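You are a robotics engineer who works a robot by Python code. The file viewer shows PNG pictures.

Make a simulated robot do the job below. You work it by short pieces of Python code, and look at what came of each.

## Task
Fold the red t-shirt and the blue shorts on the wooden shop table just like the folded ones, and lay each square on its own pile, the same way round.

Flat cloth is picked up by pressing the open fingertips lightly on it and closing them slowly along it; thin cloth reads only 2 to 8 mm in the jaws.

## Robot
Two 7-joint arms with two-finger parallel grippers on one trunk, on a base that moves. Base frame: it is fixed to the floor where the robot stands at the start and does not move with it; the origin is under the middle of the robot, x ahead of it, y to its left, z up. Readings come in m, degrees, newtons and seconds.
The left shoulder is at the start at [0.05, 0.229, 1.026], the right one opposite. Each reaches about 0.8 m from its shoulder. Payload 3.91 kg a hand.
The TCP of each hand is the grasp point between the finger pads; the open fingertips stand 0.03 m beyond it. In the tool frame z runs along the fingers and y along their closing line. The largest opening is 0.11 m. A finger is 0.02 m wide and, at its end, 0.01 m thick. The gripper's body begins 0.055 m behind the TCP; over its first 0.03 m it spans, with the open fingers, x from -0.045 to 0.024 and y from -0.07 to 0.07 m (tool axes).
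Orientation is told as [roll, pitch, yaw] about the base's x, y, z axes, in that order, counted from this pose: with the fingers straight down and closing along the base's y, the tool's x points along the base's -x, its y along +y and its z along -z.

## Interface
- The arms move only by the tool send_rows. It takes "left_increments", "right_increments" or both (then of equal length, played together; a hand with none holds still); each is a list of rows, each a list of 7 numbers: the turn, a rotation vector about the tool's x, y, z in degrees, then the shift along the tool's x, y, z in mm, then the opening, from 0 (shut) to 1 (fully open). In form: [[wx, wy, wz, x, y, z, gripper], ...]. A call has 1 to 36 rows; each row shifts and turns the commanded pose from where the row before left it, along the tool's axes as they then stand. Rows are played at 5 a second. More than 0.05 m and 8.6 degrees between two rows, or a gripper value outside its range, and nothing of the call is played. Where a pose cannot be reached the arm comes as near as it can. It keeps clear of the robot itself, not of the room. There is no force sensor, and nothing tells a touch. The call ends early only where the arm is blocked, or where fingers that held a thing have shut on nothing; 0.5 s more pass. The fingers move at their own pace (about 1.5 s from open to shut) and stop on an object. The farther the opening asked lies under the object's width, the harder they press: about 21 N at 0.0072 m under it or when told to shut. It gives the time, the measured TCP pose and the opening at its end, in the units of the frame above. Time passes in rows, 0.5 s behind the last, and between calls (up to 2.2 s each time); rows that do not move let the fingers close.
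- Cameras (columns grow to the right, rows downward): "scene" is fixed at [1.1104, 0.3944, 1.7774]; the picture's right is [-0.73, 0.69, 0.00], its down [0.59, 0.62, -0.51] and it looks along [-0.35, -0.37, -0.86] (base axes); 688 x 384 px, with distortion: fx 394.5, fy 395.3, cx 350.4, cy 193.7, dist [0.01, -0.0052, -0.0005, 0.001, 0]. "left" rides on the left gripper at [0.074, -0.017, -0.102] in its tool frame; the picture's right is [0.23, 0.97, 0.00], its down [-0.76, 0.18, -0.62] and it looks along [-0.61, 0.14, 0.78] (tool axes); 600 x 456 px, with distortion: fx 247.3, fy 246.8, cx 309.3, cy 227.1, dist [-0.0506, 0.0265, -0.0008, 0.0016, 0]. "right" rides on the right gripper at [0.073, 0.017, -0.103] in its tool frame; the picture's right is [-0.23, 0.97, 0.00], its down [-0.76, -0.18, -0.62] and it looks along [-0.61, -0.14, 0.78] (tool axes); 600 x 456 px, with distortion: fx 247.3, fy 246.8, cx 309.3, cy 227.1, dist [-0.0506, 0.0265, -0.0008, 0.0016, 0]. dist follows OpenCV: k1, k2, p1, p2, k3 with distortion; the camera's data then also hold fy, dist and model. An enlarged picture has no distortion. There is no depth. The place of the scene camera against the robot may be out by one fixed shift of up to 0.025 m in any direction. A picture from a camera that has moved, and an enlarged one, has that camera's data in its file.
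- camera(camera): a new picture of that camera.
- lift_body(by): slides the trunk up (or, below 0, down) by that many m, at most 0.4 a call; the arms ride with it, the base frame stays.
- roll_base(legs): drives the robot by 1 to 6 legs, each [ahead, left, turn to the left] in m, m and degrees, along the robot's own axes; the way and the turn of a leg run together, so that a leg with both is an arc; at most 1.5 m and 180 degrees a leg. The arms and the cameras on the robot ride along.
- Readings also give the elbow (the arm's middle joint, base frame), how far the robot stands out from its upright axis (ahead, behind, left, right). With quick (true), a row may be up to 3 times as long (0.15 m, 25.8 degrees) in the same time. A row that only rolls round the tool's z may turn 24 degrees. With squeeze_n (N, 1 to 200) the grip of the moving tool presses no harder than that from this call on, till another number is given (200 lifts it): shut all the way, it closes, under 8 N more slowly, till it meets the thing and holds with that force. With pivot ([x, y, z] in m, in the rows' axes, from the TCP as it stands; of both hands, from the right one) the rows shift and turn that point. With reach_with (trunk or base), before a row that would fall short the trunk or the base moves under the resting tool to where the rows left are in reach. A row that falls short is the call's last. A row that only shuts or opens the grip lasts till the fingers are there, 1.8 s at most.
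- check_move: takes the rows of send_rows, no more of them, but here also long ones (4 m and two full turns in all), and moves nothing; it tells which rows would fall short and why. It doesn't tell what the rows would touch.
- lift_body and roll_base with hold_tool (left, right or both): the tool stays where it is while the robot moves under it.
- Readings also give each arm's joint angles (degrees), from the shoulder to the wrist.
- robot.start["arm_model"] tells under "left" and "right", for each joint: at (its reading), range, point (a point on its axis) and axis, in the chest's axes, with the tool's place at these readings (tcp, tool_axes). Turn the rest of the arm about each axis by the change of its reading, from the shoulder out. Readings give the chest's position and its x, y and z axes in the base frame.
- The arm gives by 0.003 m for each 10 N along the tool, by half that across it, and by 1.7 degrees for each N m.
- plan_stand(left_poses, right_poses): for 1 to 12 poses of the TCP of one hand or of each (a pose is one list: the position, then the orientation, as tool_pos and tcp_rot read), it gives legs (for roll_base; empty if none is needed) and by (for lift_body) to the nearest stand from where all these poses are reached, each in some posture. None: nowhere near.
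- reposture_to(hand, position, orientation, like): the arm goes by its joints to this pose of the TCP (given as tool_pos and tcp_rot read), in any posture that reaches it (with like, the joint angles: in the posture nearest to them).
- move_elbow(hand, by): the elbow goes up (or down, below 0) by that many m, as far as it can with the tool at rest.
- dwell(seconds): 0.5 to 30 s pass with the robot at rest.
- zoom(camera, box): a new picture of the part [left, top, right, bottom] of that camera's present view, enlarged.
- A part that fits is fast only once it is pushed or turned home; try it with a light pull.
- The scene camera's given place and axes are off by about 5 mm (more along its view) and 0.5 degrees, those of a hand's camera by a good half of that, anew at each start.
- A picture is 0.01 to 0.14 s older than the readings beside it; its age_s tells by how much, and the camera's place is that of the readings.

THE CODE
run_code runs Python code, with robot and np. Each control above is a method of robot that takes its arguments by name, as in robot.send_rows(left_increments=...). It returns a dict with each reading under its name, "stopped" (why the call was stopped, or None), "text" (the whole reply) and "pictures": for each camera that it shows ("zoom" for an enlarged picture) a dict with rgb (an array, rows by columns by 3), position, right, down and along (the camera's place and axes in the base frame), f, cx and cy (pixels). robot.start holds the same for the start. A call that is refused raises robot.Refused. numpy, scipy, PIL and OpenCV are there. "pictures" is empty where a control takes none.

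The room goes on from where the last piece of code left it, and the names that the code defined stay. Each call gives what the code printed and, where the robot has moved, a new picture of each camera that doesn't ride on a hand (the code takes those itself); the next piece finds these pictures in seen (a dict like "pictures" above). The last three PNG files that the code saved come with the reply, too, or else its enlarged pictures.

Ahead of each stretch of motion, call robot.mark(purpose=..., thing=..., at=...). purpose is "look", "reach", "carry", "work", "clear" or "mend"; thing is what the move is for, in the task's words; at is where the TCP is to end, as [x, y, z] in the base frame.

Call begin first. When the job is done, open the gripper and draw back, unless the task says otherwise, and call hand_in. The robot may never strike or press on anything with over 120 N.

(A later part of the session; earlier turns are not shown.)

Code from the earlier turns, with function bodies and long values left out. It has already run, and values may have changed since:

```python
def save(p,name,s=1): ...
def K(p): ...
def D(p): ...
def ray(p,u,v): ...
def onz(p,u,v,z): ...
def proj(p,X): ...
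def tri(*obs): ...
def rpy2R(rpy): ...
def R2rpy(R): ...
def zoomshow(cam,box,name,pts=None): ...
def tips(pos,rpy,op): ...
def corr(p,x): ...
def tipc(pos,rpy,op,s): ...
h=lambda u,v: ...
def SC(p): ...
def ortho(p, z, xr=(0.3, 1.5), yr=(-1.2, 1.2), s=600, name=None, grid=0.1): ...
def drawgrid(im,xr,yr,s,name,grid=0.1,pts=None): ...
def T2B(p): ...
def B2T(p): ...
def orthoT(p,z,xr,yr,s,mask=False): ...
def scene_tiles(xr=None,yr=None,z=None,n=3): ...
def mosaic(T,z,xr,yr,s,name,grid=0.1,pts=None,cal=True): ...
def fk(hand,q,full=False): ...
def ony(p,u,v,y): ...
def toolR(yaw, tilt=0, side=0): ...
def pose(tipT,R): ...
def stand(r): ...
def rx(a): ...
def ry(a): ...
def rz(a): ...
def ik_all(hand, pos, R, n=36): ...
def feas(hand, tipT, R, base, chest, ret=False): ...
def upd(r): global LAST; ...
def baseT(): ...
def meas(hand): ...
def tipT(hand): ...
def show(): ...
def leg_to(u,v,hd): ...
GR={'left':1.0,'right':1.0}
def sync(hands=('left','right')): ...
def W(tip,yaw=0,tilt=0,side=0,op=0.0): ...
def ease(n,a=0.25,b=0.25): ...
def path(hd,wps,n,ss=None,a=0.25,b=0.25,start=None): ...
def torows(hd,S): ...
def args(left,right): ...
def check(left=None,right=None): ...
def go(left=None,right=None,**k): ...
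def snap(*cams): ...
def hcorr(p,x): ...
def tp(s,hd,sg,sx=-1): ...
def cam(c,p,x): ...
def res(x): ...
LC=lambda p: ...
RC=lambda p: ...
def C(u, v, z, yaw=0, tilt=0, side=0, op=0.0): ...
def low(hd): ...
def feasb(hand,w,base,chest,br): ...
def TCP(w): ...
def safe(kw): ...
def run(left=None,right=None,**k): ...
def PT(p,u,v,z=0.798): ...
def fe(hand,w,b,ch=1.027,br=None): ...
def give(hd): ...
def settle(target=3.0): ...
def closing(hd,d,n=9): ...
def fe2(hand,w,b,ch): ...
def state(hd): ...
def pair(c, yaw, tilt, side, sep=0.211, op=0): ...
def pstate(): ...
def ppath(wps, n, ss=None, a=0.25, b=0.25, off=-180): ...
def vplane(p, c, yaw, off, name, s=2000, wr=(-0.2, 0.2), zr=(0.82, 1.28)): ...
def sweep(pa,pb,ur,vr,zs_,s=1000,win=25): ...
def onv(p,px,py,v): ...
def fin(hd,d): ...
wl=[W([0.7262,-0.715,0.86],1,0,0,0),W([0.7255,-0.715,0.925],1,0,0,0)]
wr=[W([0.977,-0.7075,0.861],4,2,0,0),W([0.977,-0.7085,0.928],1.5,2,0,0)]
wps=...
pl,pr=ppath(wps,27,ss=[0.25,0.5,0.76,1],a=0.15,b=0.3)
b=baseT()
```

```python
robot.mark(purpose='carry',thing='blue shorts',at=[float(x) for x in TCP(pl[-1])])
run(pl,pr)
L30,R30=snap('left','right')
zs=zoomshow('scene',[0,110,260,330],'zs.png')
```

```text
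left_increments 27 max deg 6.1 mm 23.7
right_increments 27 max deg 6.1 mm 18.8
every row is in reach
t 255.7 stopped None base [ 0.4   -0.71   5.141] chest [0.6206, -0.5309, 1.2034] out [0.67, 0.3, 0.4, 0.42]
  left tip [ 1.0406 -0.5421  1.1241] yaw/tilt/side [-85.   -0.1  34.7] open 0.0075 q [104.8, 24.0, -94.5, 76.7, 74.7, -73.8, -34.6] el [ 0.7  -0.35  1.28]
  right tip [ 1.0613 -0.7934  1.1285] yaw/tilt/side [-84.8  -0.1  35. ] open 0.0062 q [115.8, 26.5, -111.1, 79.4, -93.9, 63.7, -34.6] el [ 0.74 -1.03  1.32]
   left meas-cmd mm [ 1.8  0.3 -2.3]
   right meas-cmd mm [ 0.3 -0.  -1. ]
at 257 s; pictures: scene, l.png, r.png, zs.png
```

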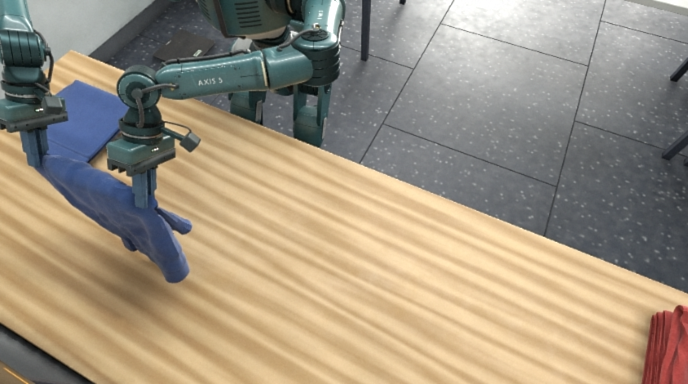

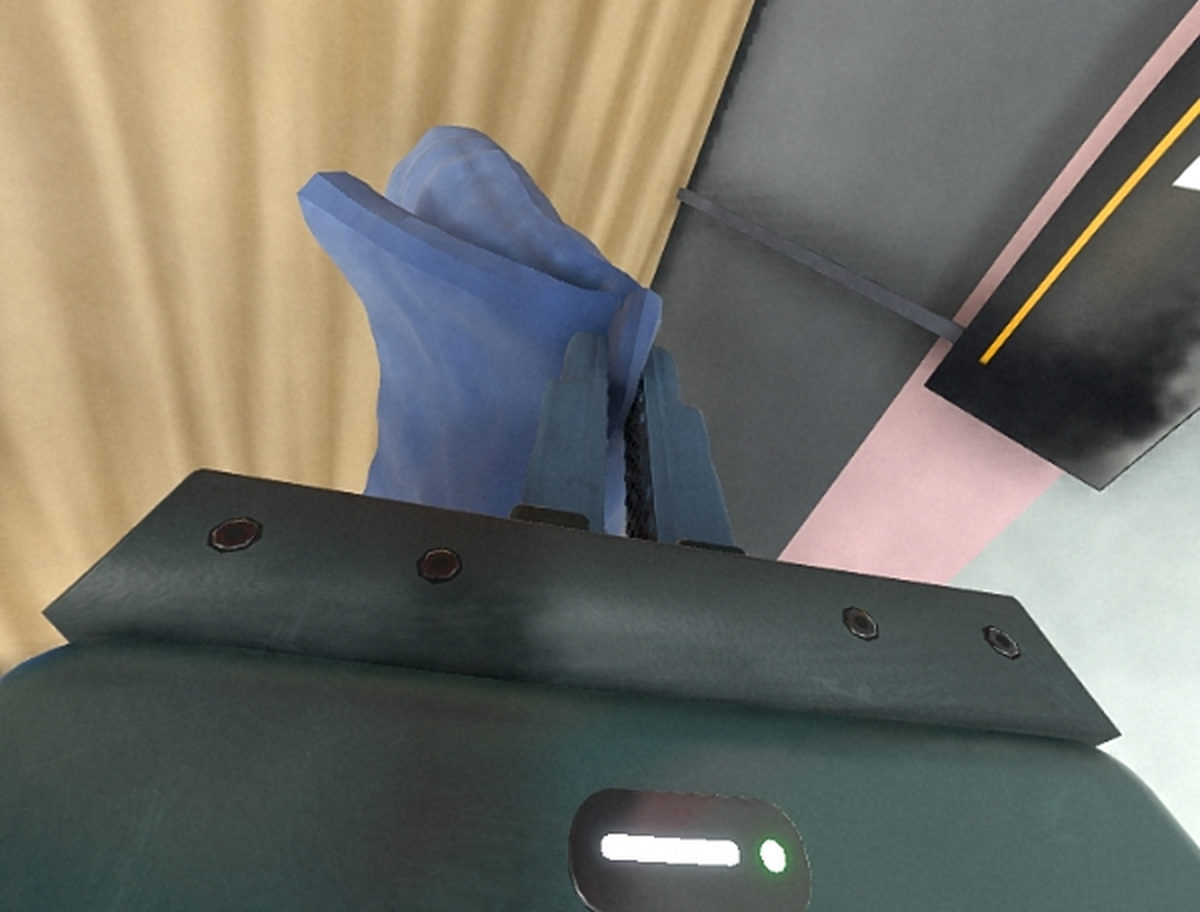

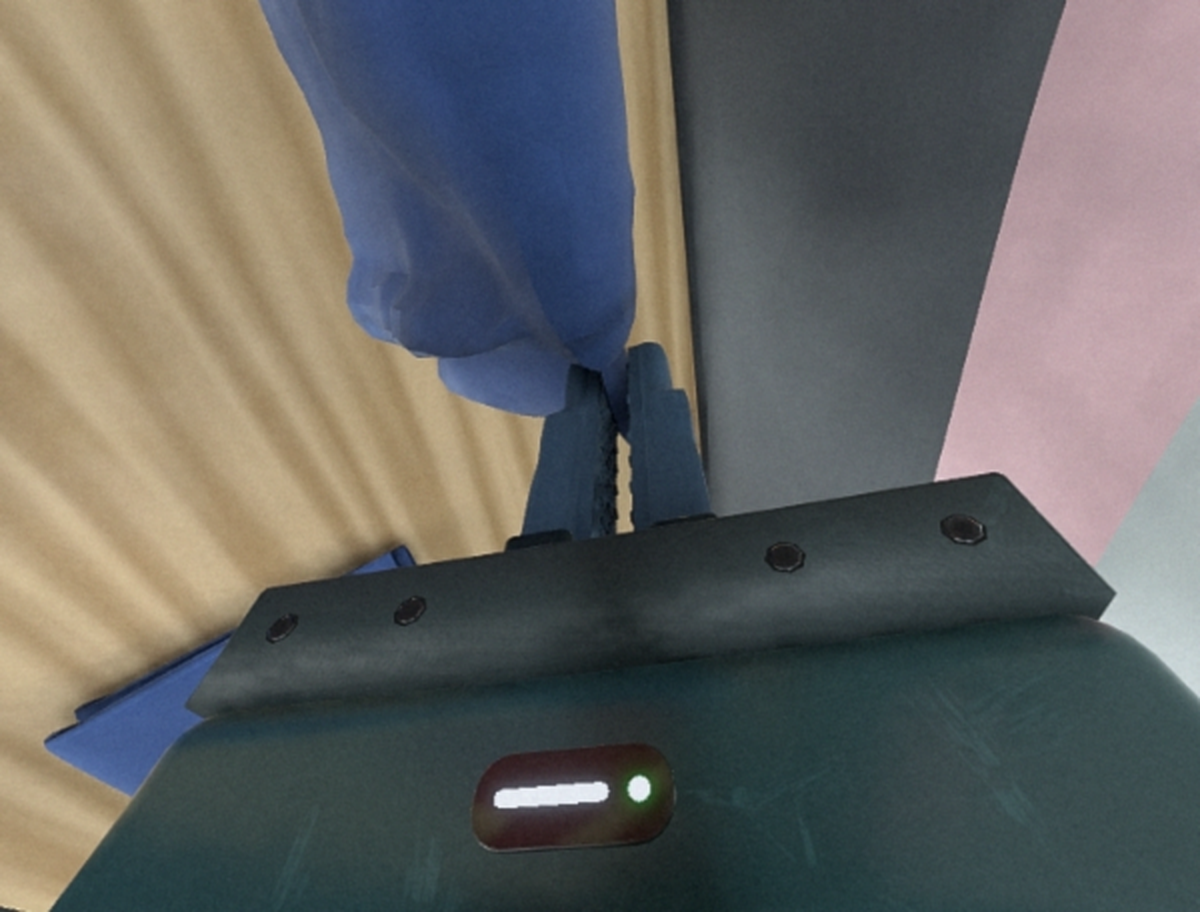

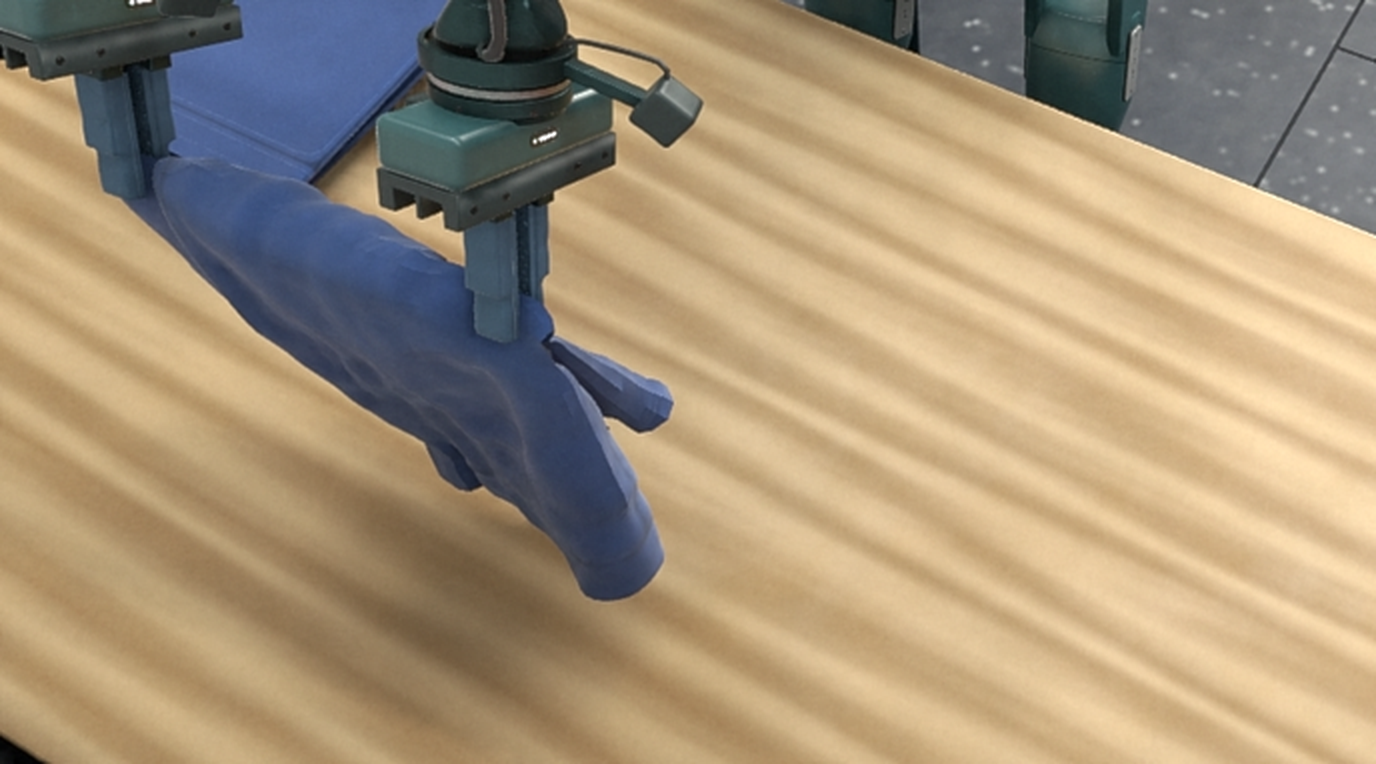

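```python
c=pstate();Rr_=rz(np.radians(-(c[3]+90)))
for n,a,b_ in [('leg inner',(LC(L30),*h(322,175)),(SC(zs),*h(665,415))),('leg inner2',(LC(L30),*h(300,195)),(SC(zs),*h(668,392))),('waist fold',(LC(L30),*h(445,127)),(SC(zs),*h(640,588))),('waist fold2',(LC(L30),*h(415,148)),(SC(zs),*h(660,565)))]:
    X,e=tri(a,b_);print(n,np.round(Rr_@(B2T(X)-c[:3]),3),np.round(e,4))
z1=zoomshow('left',[130,40,350,260],'z1.png')
z2=zoomshow('scene',[100,190,210,300],'z2.png')
z3=zoomshow('right',[120,20,350,240],'z3.png')
```

```text
leg inner [-0.04   0.124 -0.187] [0.0026 0.0026]
leg inner2 [-0.052  0.118 -0.181] [0.0003 0.0003]
waist fold [ 0.052  0.133 -0.275] [0.0082 0.0082]
waist fold2 [ 0.033  0.122 -0.292] [0.0012 0.0012]
at 257 s; pictures: z1.png, z2.png, z3.png
```

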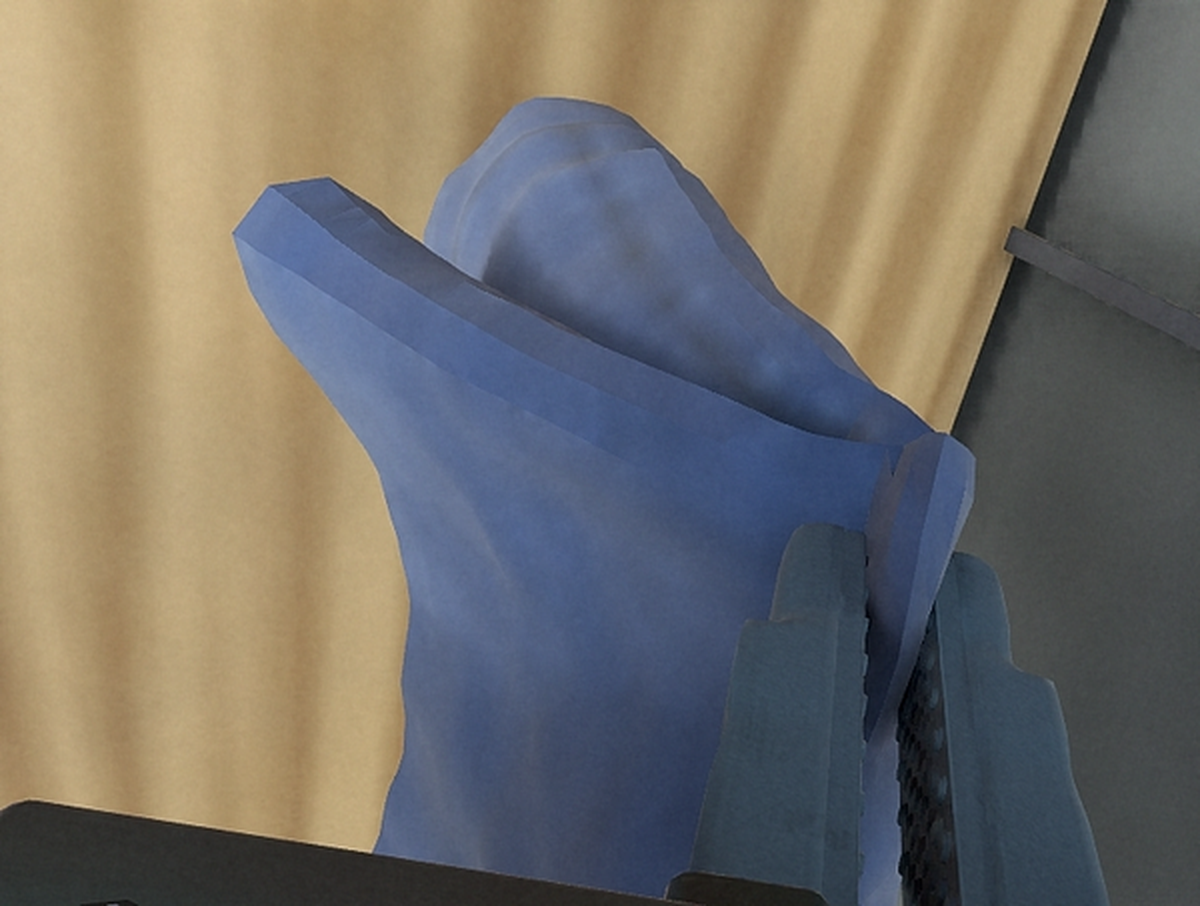

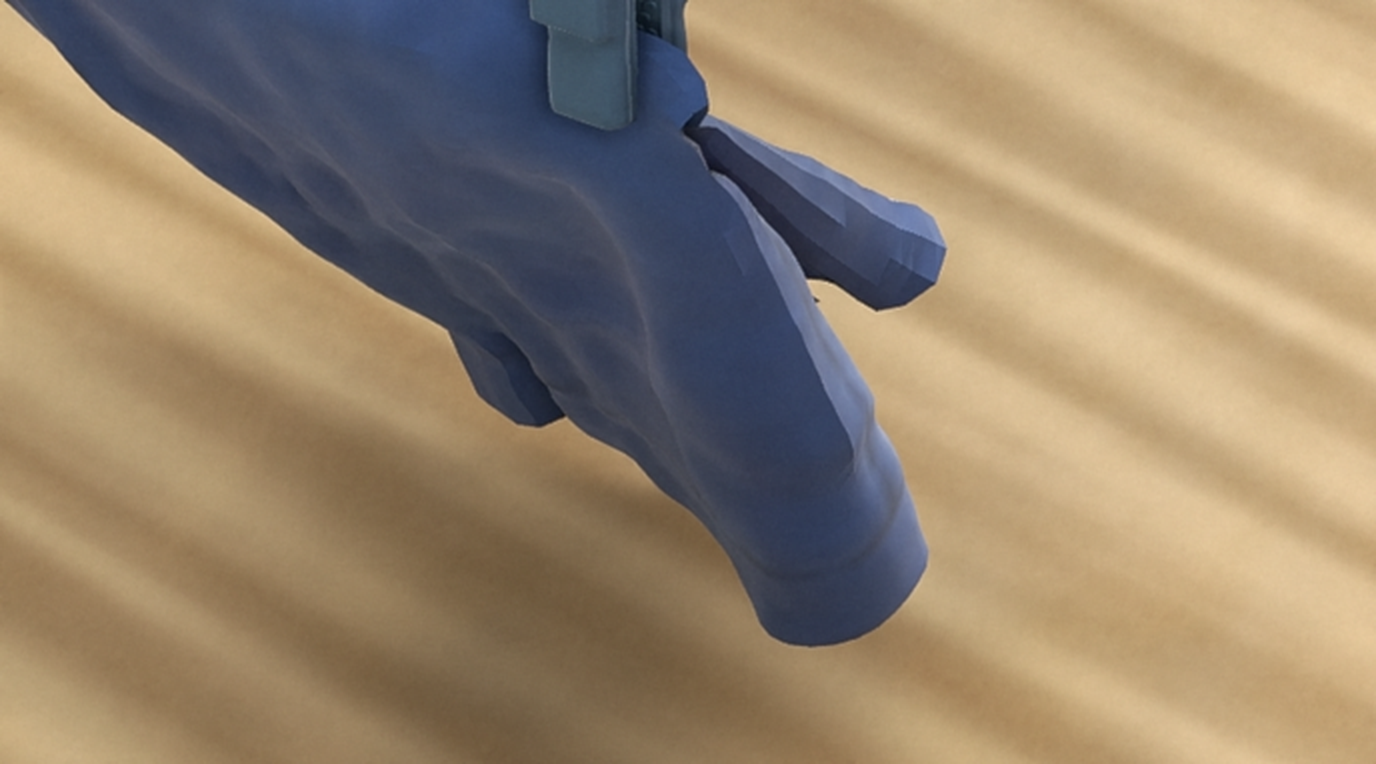

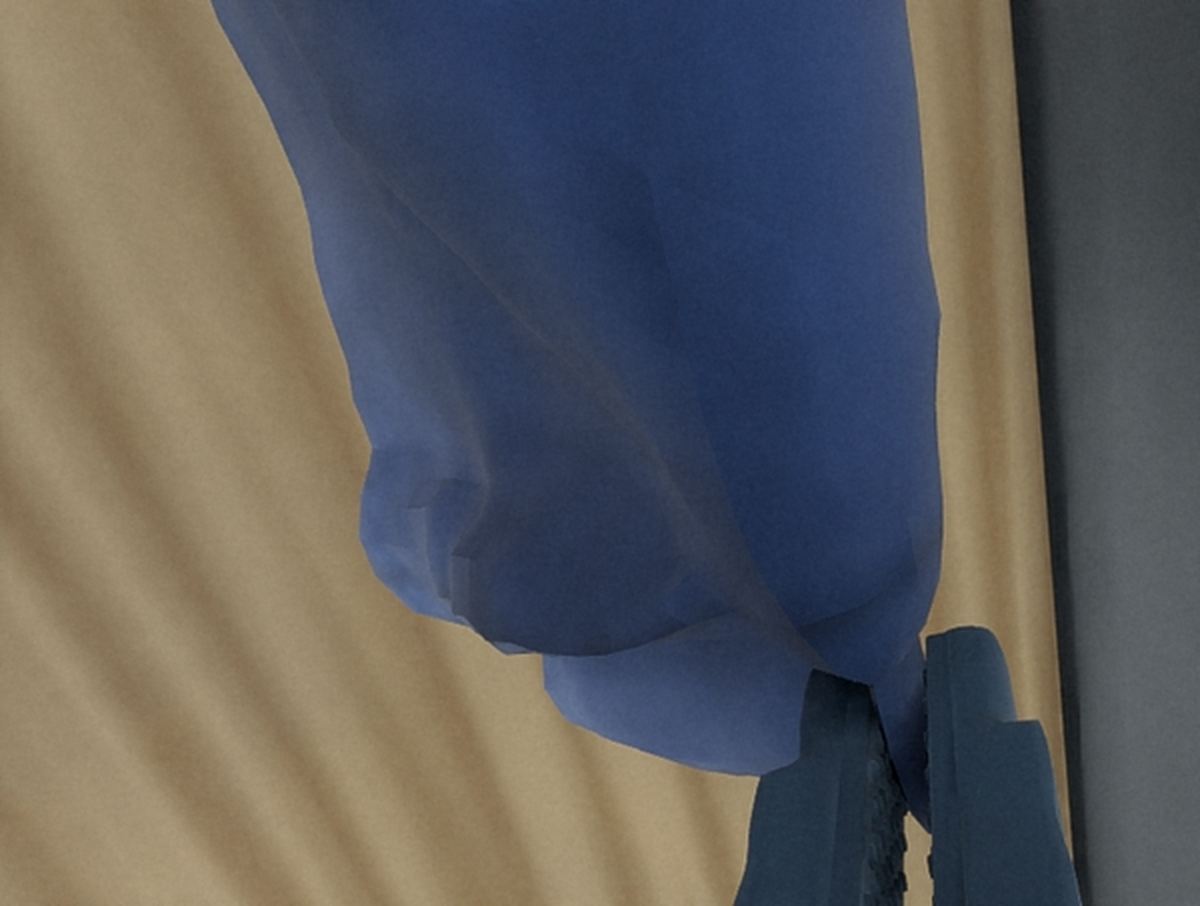

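```python
robot.mark(purpose='carry',thing='blue shorts',at=[float(x) for x in TCP(W([0.98,-1.057,1.125],-90,0,35))])
upd(robot.roll_base(legs=[leg_to(0.323,-1.172,0)]));sync();show()
L31,R31=snap('left','right')
mosaic([RC(R31),LC(L31)],0.823,(0.62,1.06),(-1.42,-0.96),2000,'o1.png',0.02,cal=False)
```

```text
t 261.4 stopped None base [ 0.325 -1.171 -0.059] chest [0.7078, -0.9911, 1.2034] out [0.67, 0.3, 0.4, 0.42]
  left tip [ 0.9762 -1.0613  1.1236] yaw/tilt/side [-90.   -0.   34.7] open 0.0075 q [104.8, 24.0, -94.5, 76.8, 74.7, -73.8, -34.5] el [ 0.65 -0.84  1.28]
  right tip [ 0.9749 -1.3133  1.1283] yaw/tilt/side [-89.9  -0.1  35. ] open 0.0062 q [115.8, 26.5, -111.1, 79.4, -93.9, 63.7, -34.6] el [ 0.63 -1.52  1.32]
at 262 s; pictures: scene, l.png, r.png, o1.png
```

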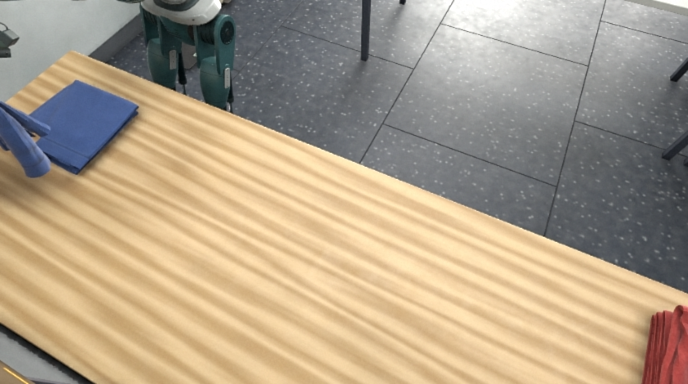

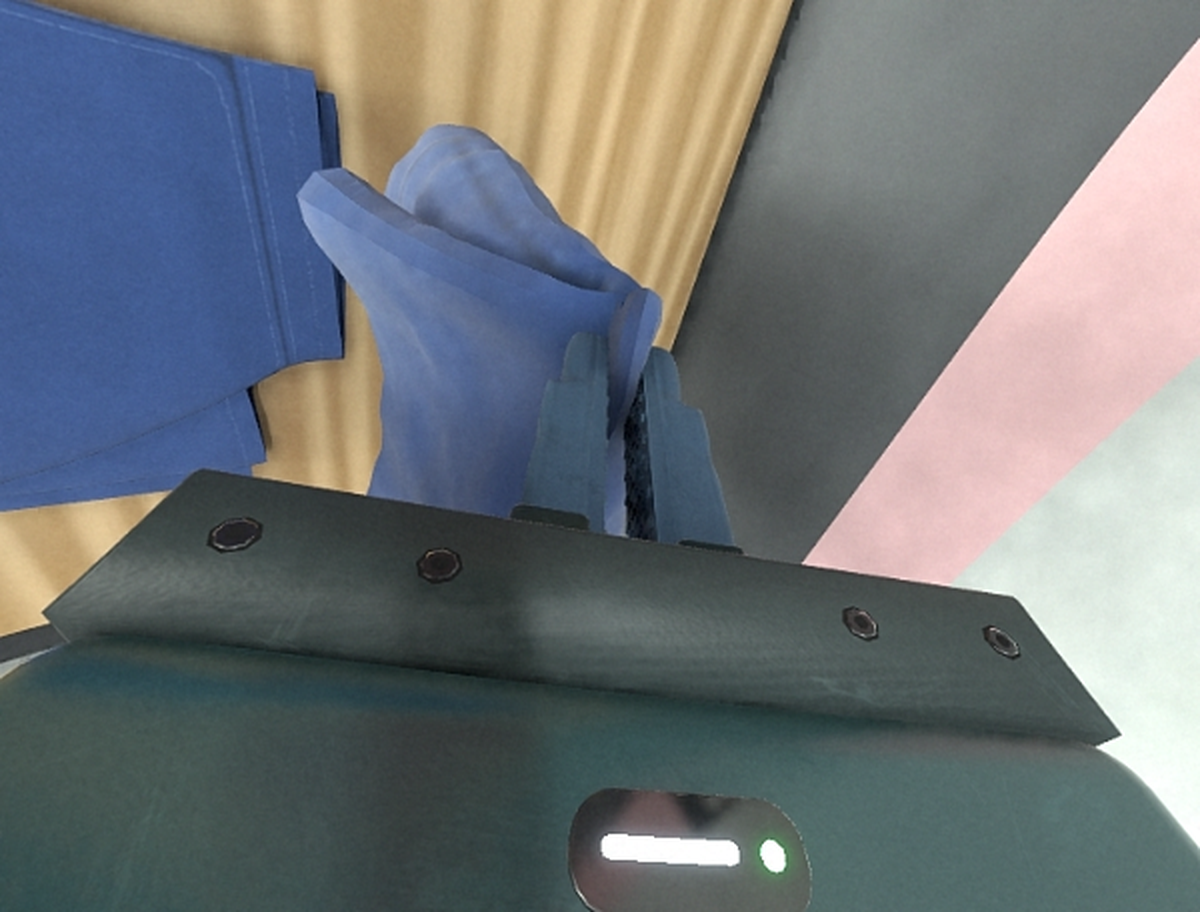

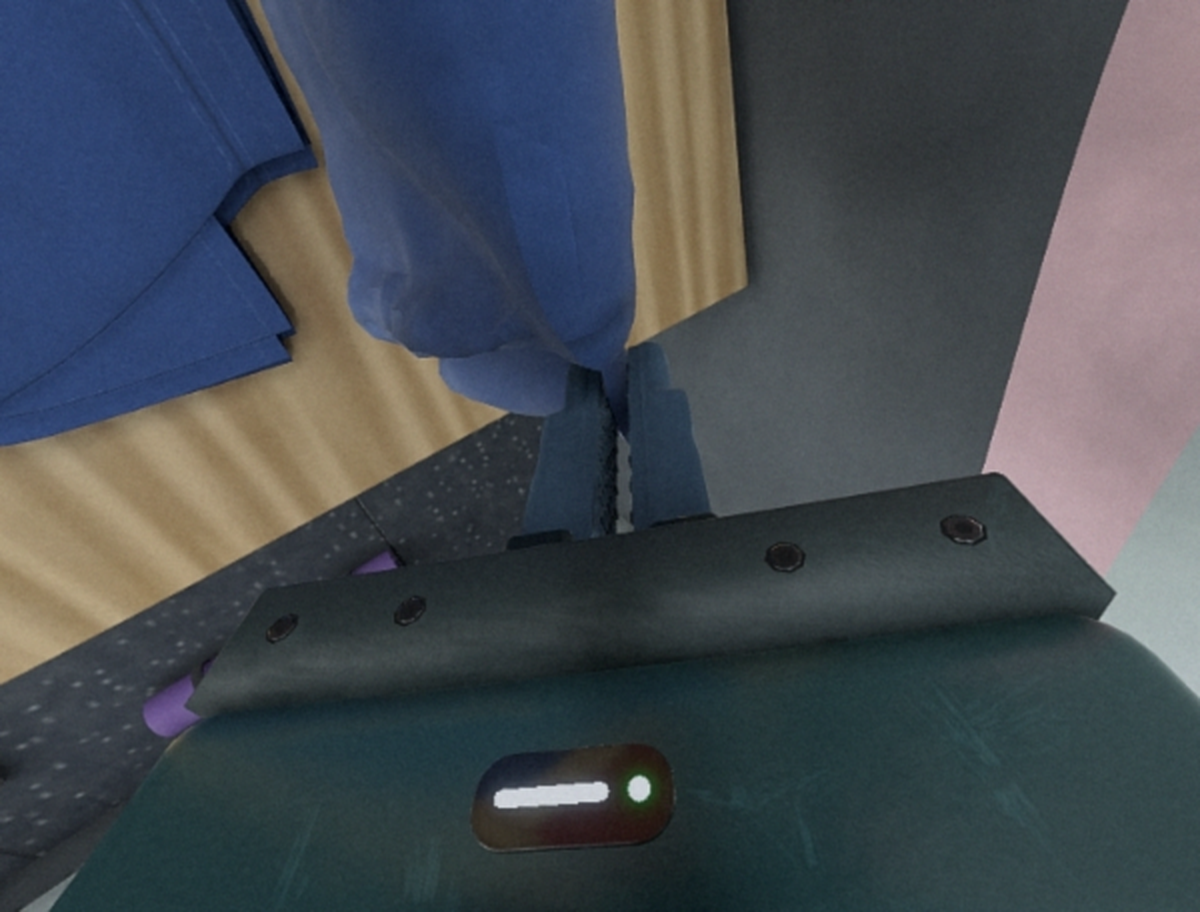

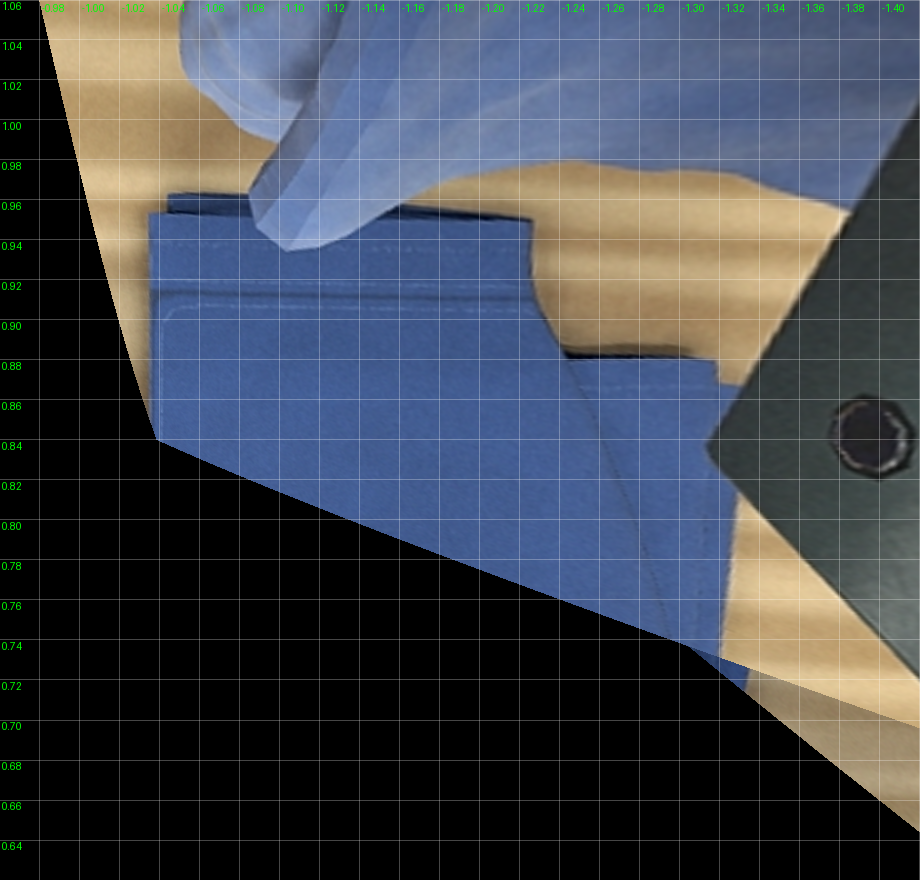

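```python
V=-1.186;S_=0.252
wps=[(1.05,V,1.118,-90,0,46,S_,0),(1.105,V,1.092,-90,0,55,S_,0),(1.102,V,1.068,-90,0,55,S_,0),(1.06,V,1.042,-90,0,53,S_,0),(1.005,V,0.998,-90,0,51,S_,0),(0.93,V,0.98,-90,0,48,S_,0)]
pl,pr=ppath(wps,28,ss=[0.18,0.36,0.46,0.60,0.79,1],a=0.12,b=0.12)
b=baseT();print([ (fe('left',x,b,1.203),fe('right',y,b,1.203)) for x,y in zip(pl[::2],pr[::2])])
_=check(pl,pr)
for w in [(0.85,V,0.95,45),(0.77,V,0.893,42),(0.705,V,0.842,38),(0.68,V,0.862,27),(0.68,V,0.92,12)]:
    l,r=pair(w[:3],-90,0,w[3],S_);print(w,fe2('left',l,b,1.203),fe2('right',r,b,1.203))
```

```text
[(44, 42), (44, 46), (43, 47), (41, 44), (38, 41), (37, 40), (37, 40), (41, 36), (44, 33), (47, 29), (49, 28), (51, 27), (48, 25), (42, 25)]
left_increments 28 max deg 2.6 mm 16.1
right_increments 28 max deg 2.6 mm 16.1
every row is in reach
(0.85, -1.186, 0.95, 45) (27, [60, 36, -75, 117, 23, -85, -15]) (19, [103, 36, -124, 119, -145, 64, 15])
(0.77, -1.186, 0.893, 42) (17, [8, 13, -35, 126, -9, -91, -54]) (9, [101, 31, -136, 129, -154, 69, 33])
(0.705, -1.186, 0.842, 38) (14, [-14, 1, -27, 130, -21, -81, -69]) (2, [91, 29, -138, 132, -161, 76, 38])
(0.68, -1.186, 0.862, 27) (10, [16, 28, -51, 134, 8, -105, -32]) (8, [44, 46, -79, 136, -155, 93, -7])
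(0.68, -1.186, 0.92, 12) (13, [61, 38, -75, 130, 58, -100, -5]) (11, [60, 45, -74, 133, -121, 98, -9])
at 263 s; pictures: scene
```

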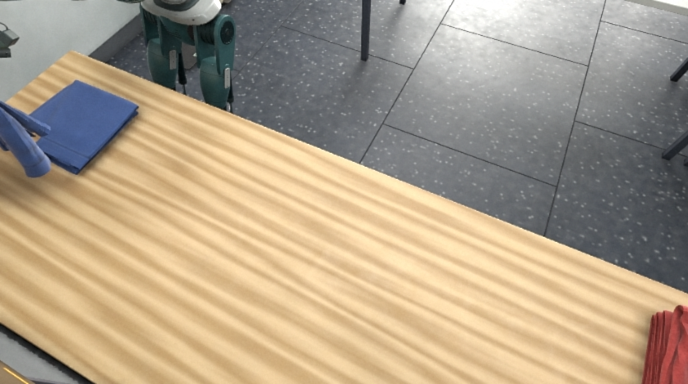

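```python
robot.mark(purpose='carry',thing='blue shorts',at=[float(x) for x in TCP(W([0.705,-1.06,0.843],-90,0,30))])
run(pl,pr)
L32,R32=snap('left','right')
zs=zoomshow('scene',[0,50,170,200],'zs.png')
```

```text
left_increments 28 max deg 2.6 mm 16.1
right_increments 28 max deg 2.6 mm 16.1
every row is in reach
t 268.8 stopped None base [ 0.325 -1.171 -0.059] chest [0.7079, -0.9916, 1.203] out [0.62, 0.3, 0.44, 0.45]
  left tip [ 0.9302 -1.0606  0.9778] yaw/tilt/side [-90.3  -0.2  48.1] open 0.0073 q [89.9, 32.3, -104.1, 101.2, 37.2, -65.3, -3.7] el [ 0.64 -0.8   1.2 ]
  right tip [ 0.9301 -1.312   0.9824] yaw/tilt/side [-89.8  -0.   48. ] open 0.006 q [103.3, 32.4, -120.8, 103.2, -138.6, 56.3, 5.0] el [ 0.64 -1.55  1.25]
   left meas-cmd mm [ 0.1 -0.5  0.1]
   right meas-cmd mm [ 0.1 -0.1  0.1]
at 269 s; pictures: scene, l.png, r.png, zs.png
```

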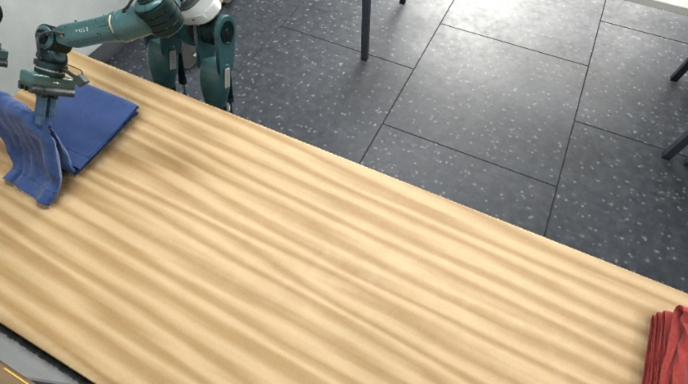

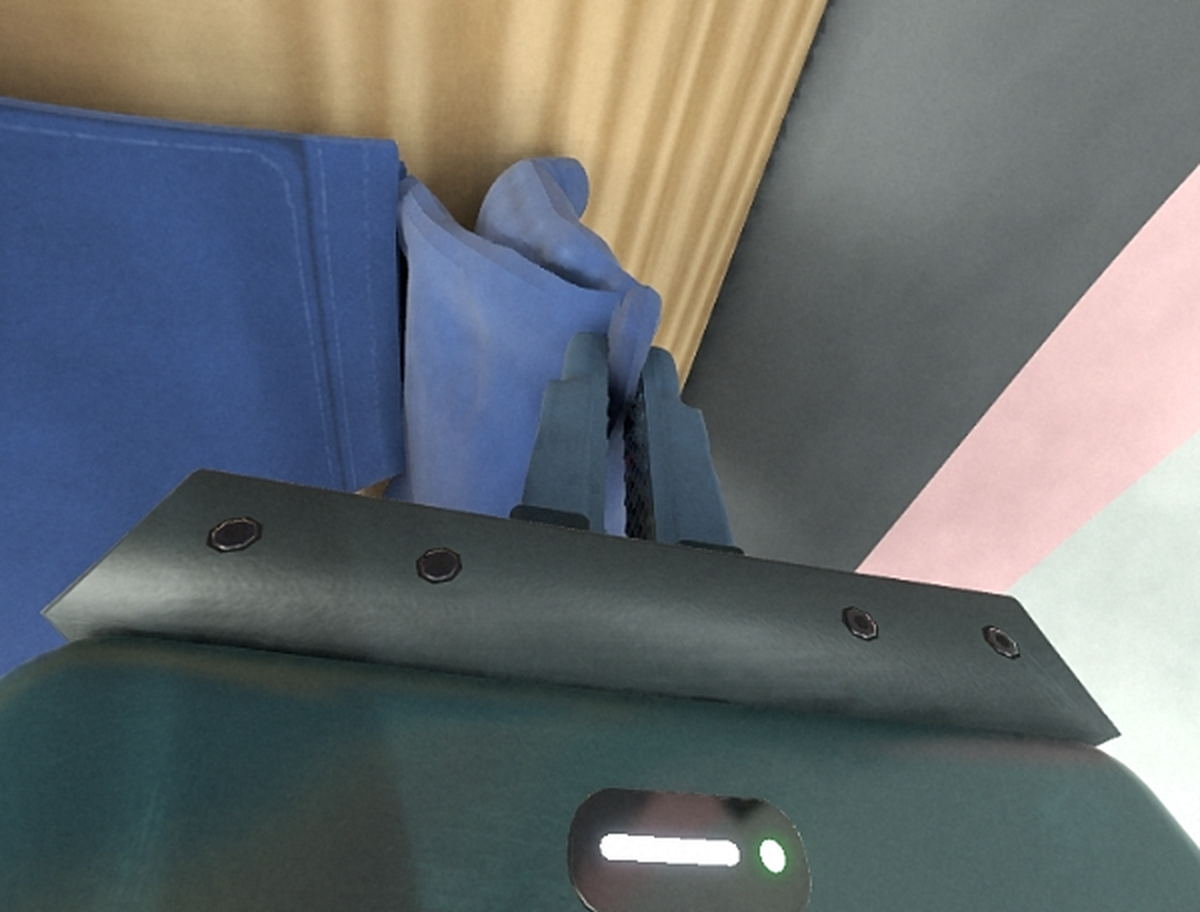

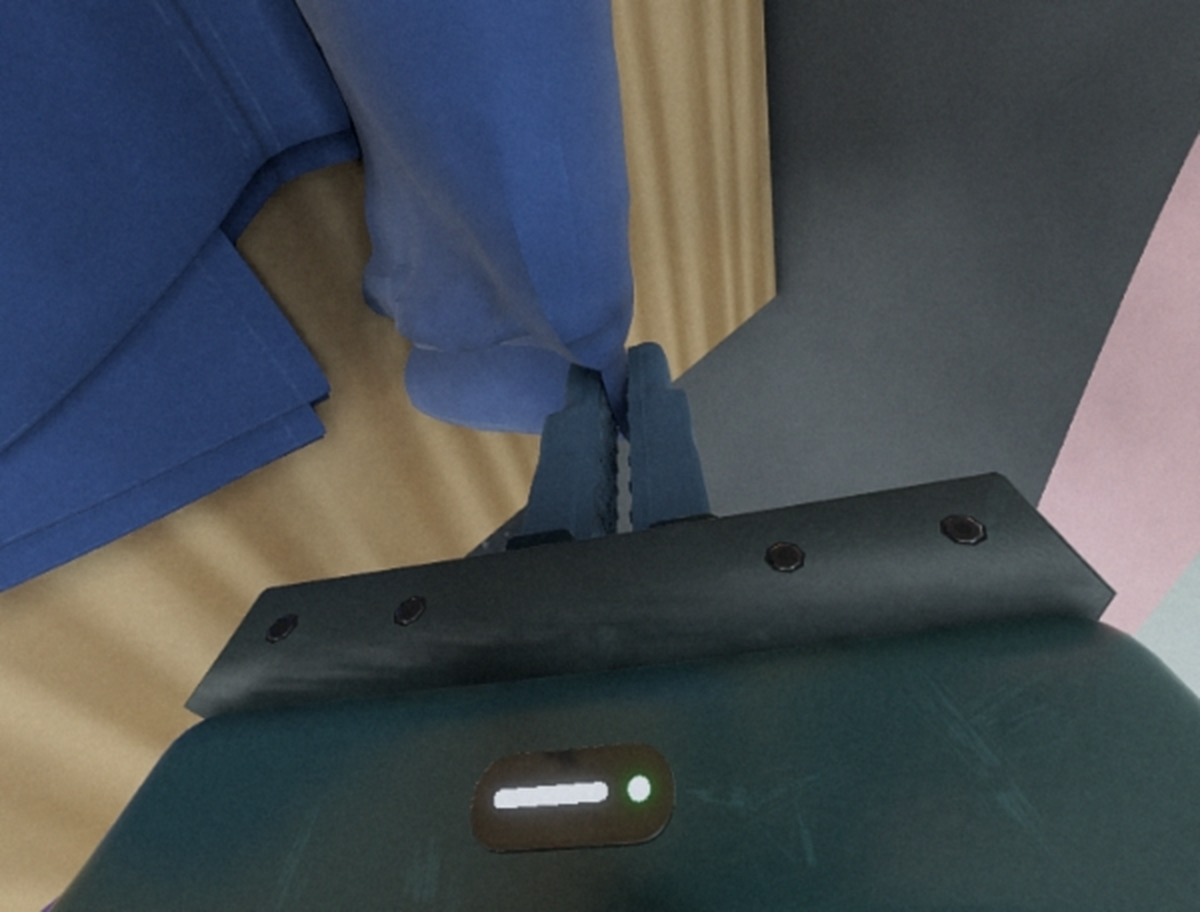

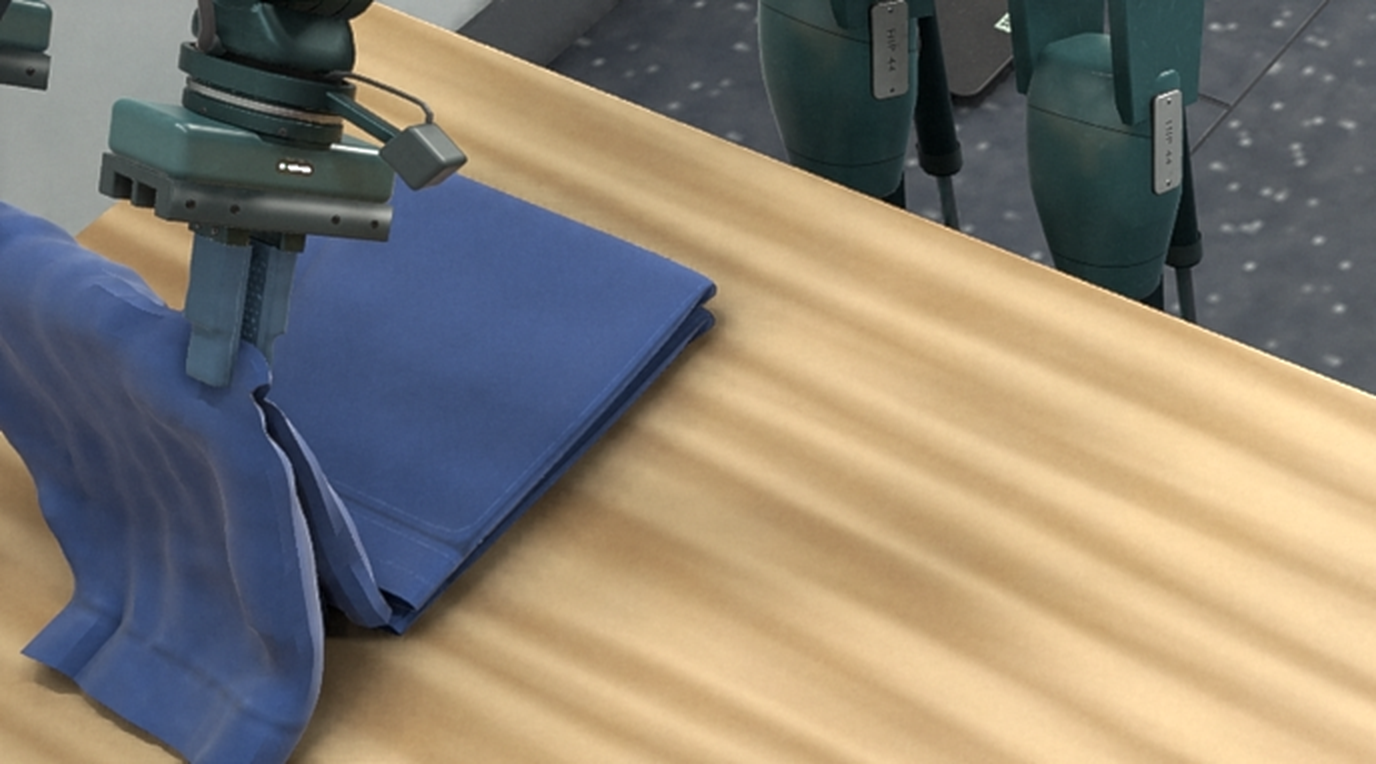

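```python
wps=[(0.868,V,0.972,-90,0,45,S_,0),(0.808,V,0.944,-90,0,41,S_,0),(0.752,V,0.896,-90,0,36,S_,0),(0.709,V,0.845,-90,0,31,S_,0)]
pl,pr=ppath(wps,22,ss=[0.23,0.48,0.75,1],a=0.12,b=0.3)
b=baseT();print([ (fe('left',x,b,1.203),fe('right',y,b,1.203)) for x,y in zip(pl[1::2],pr[1::2])])
run(pl,pr);print(give('left'),give('right'))
L33,R33=snap('left','right')
zs=zoomshow('scene',[0,50,170,200],'zs.png')
```

```text
[(38, 25), (33, 24), (28, 23), (24, 21), (20, 18), (18, 15), (16, 14), (15, 13), (15, 12), (15, 13), (15, 13)]
left_increments 22 max deg 1.0 mm 14.4
right_increments 22 max deg 1.0 mm 14.4
every row is in reach
t 274.2 stopped None base [ 0.325 -1.171 -0.059] chest [0.7078, -0.9916, 1.2028] out [0.4, 0.3, 0.46, 0.47]
  left tip [ 0.7093 -1.0603  0.8439] yaw/tilt/side [-90.3  -0.   31.4] open 0.0075 q [76.1, 35.9, -114.9, 128.0, 28.0, -79.6, 16.9] el [ 0.62 -0.78  1.13]
  right tip [ 0.709  -1.3123  0.848 ] yaw/tilt/side [-89.8  -0.1  31.4] open 0.0062 q [89.6, 35.2, -129.4, 130.5, -150.8, 71.9, 26.0] el [ 0.64 -1.57  1.19]
   left meas-cmd mm [ 0.1 -0.2  1.1]
   right meas-cmd mm [-0.2 -0.5  0.5]
1.1298796446567172 0.5400823132166721
at 274 s; pictures: scene, l.png, r.png, zs.png
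```

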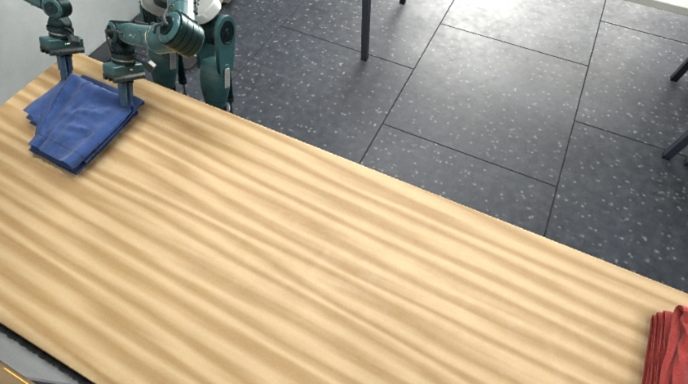

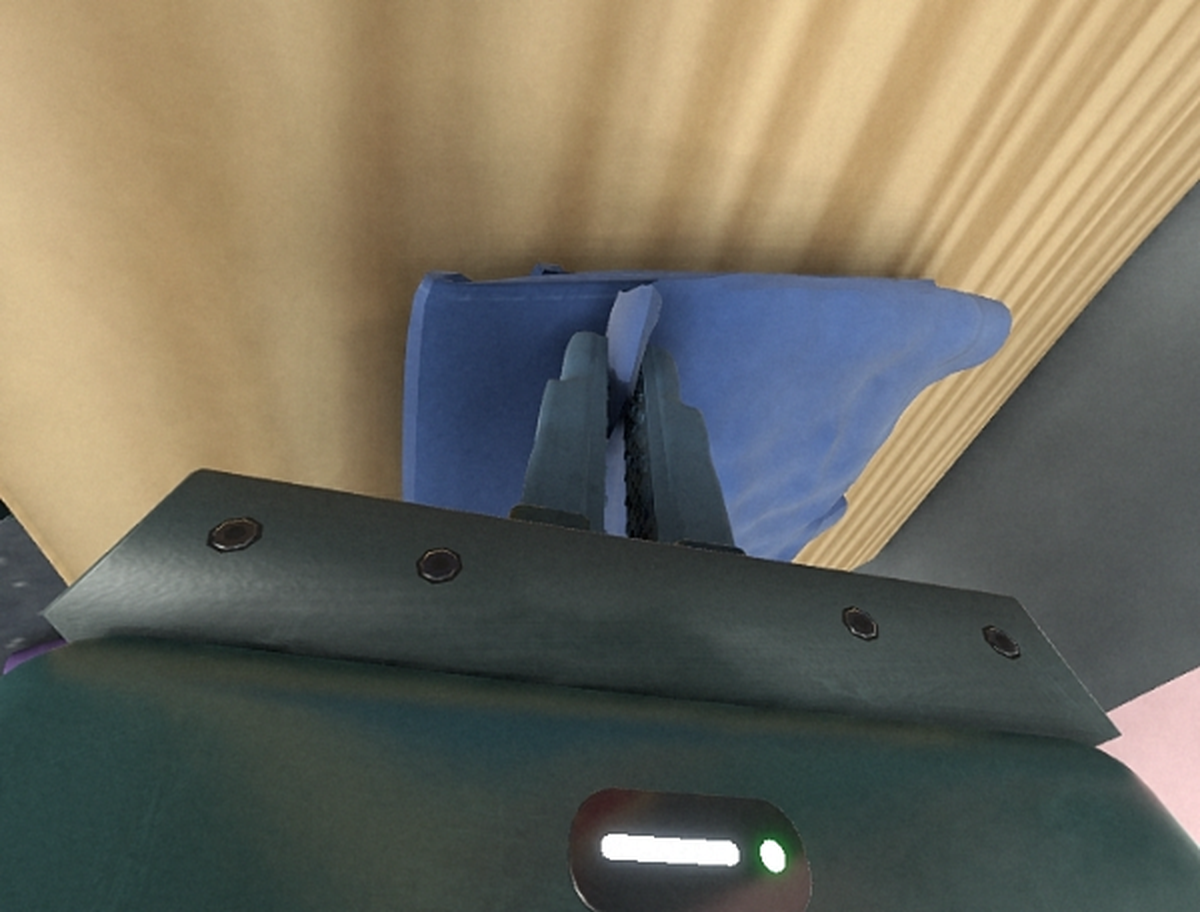

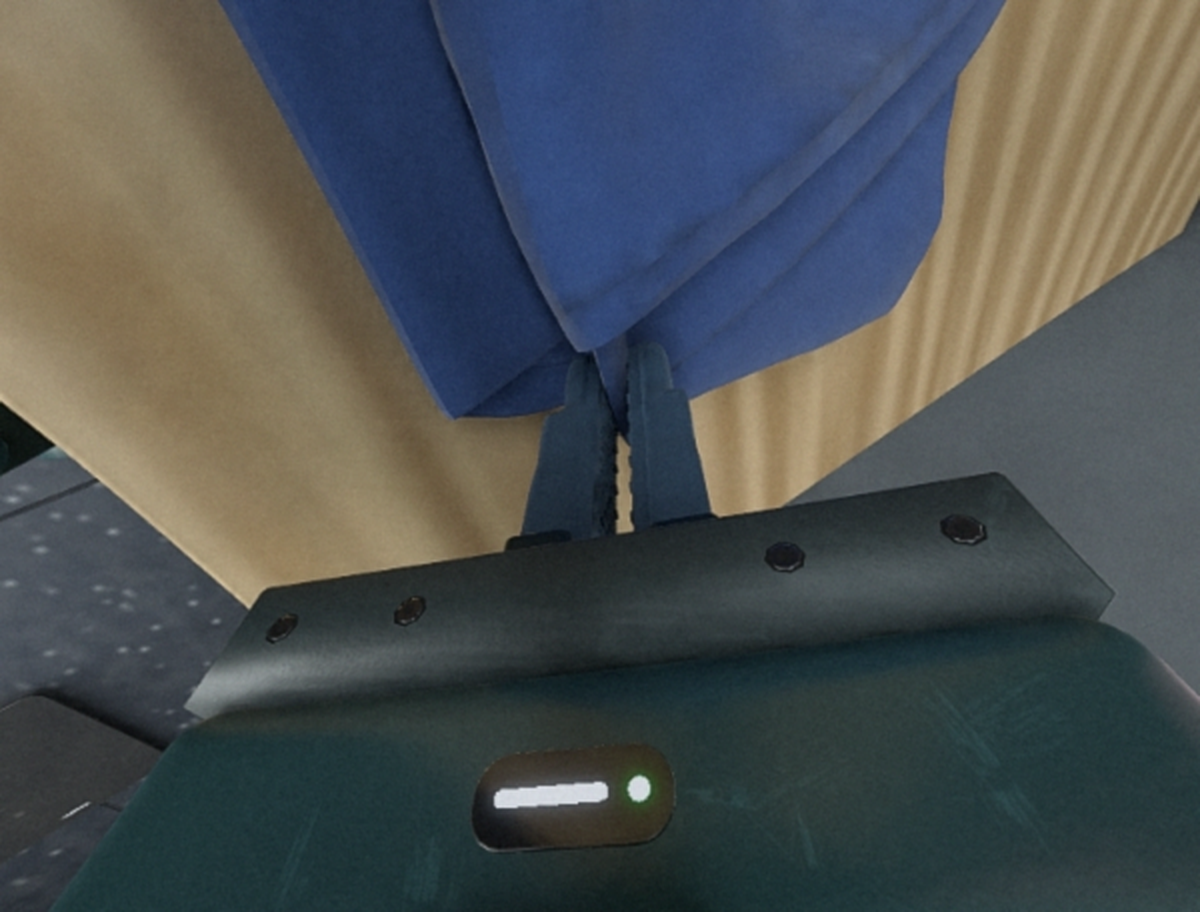

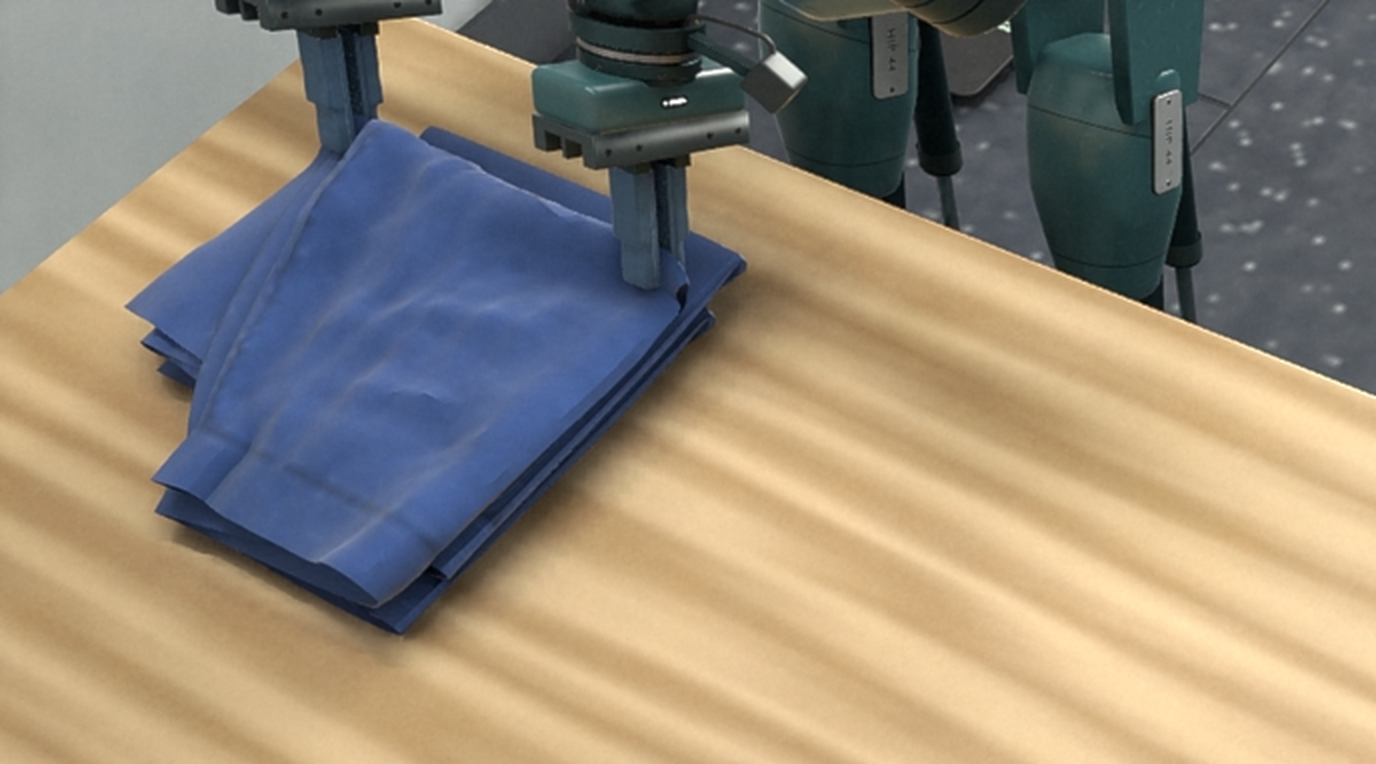

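```python
zs2=zoomshow('scene',[15,65,155,185],'z1.png')
mosaic([zs2],0.825,(0.62,1.04),(-1.40,-0.98),2200,'o2.png',0.02)
print('nose corners L',PT(LC(L33),430,275,0.825),PT(LC(L33),403,495,0.822),'lower',PT(LC(L33),540,265,0.808))
print('R',PT(RC(R33),455,418,0.822),PT(RC(R33),220,2,0.822))
X,e=tri((LC(L33),*h(428,277)),(SC(zs),*h(745,263)));print(B2T(X),e)
z2=zoomshow('scene',[70,85,150,180],'z2.png')
```

```text
nose corners L [ 0.6611 -1.0409  0.825 ] [ 0.6523 -1.116   0.822 ] lower [ 0.6984 -1.0447  0.808 ]
R [ 0.661  -1.3144  0.822 ] [ 0.6575 -1.2128  0.822 ]
[ 0.66208144 -1.04365933  0.82069364] [0.0005073340046196541, 0.0005073340046194758]
at 274 s; pictures: z1.png, o2.png, z2.png
```

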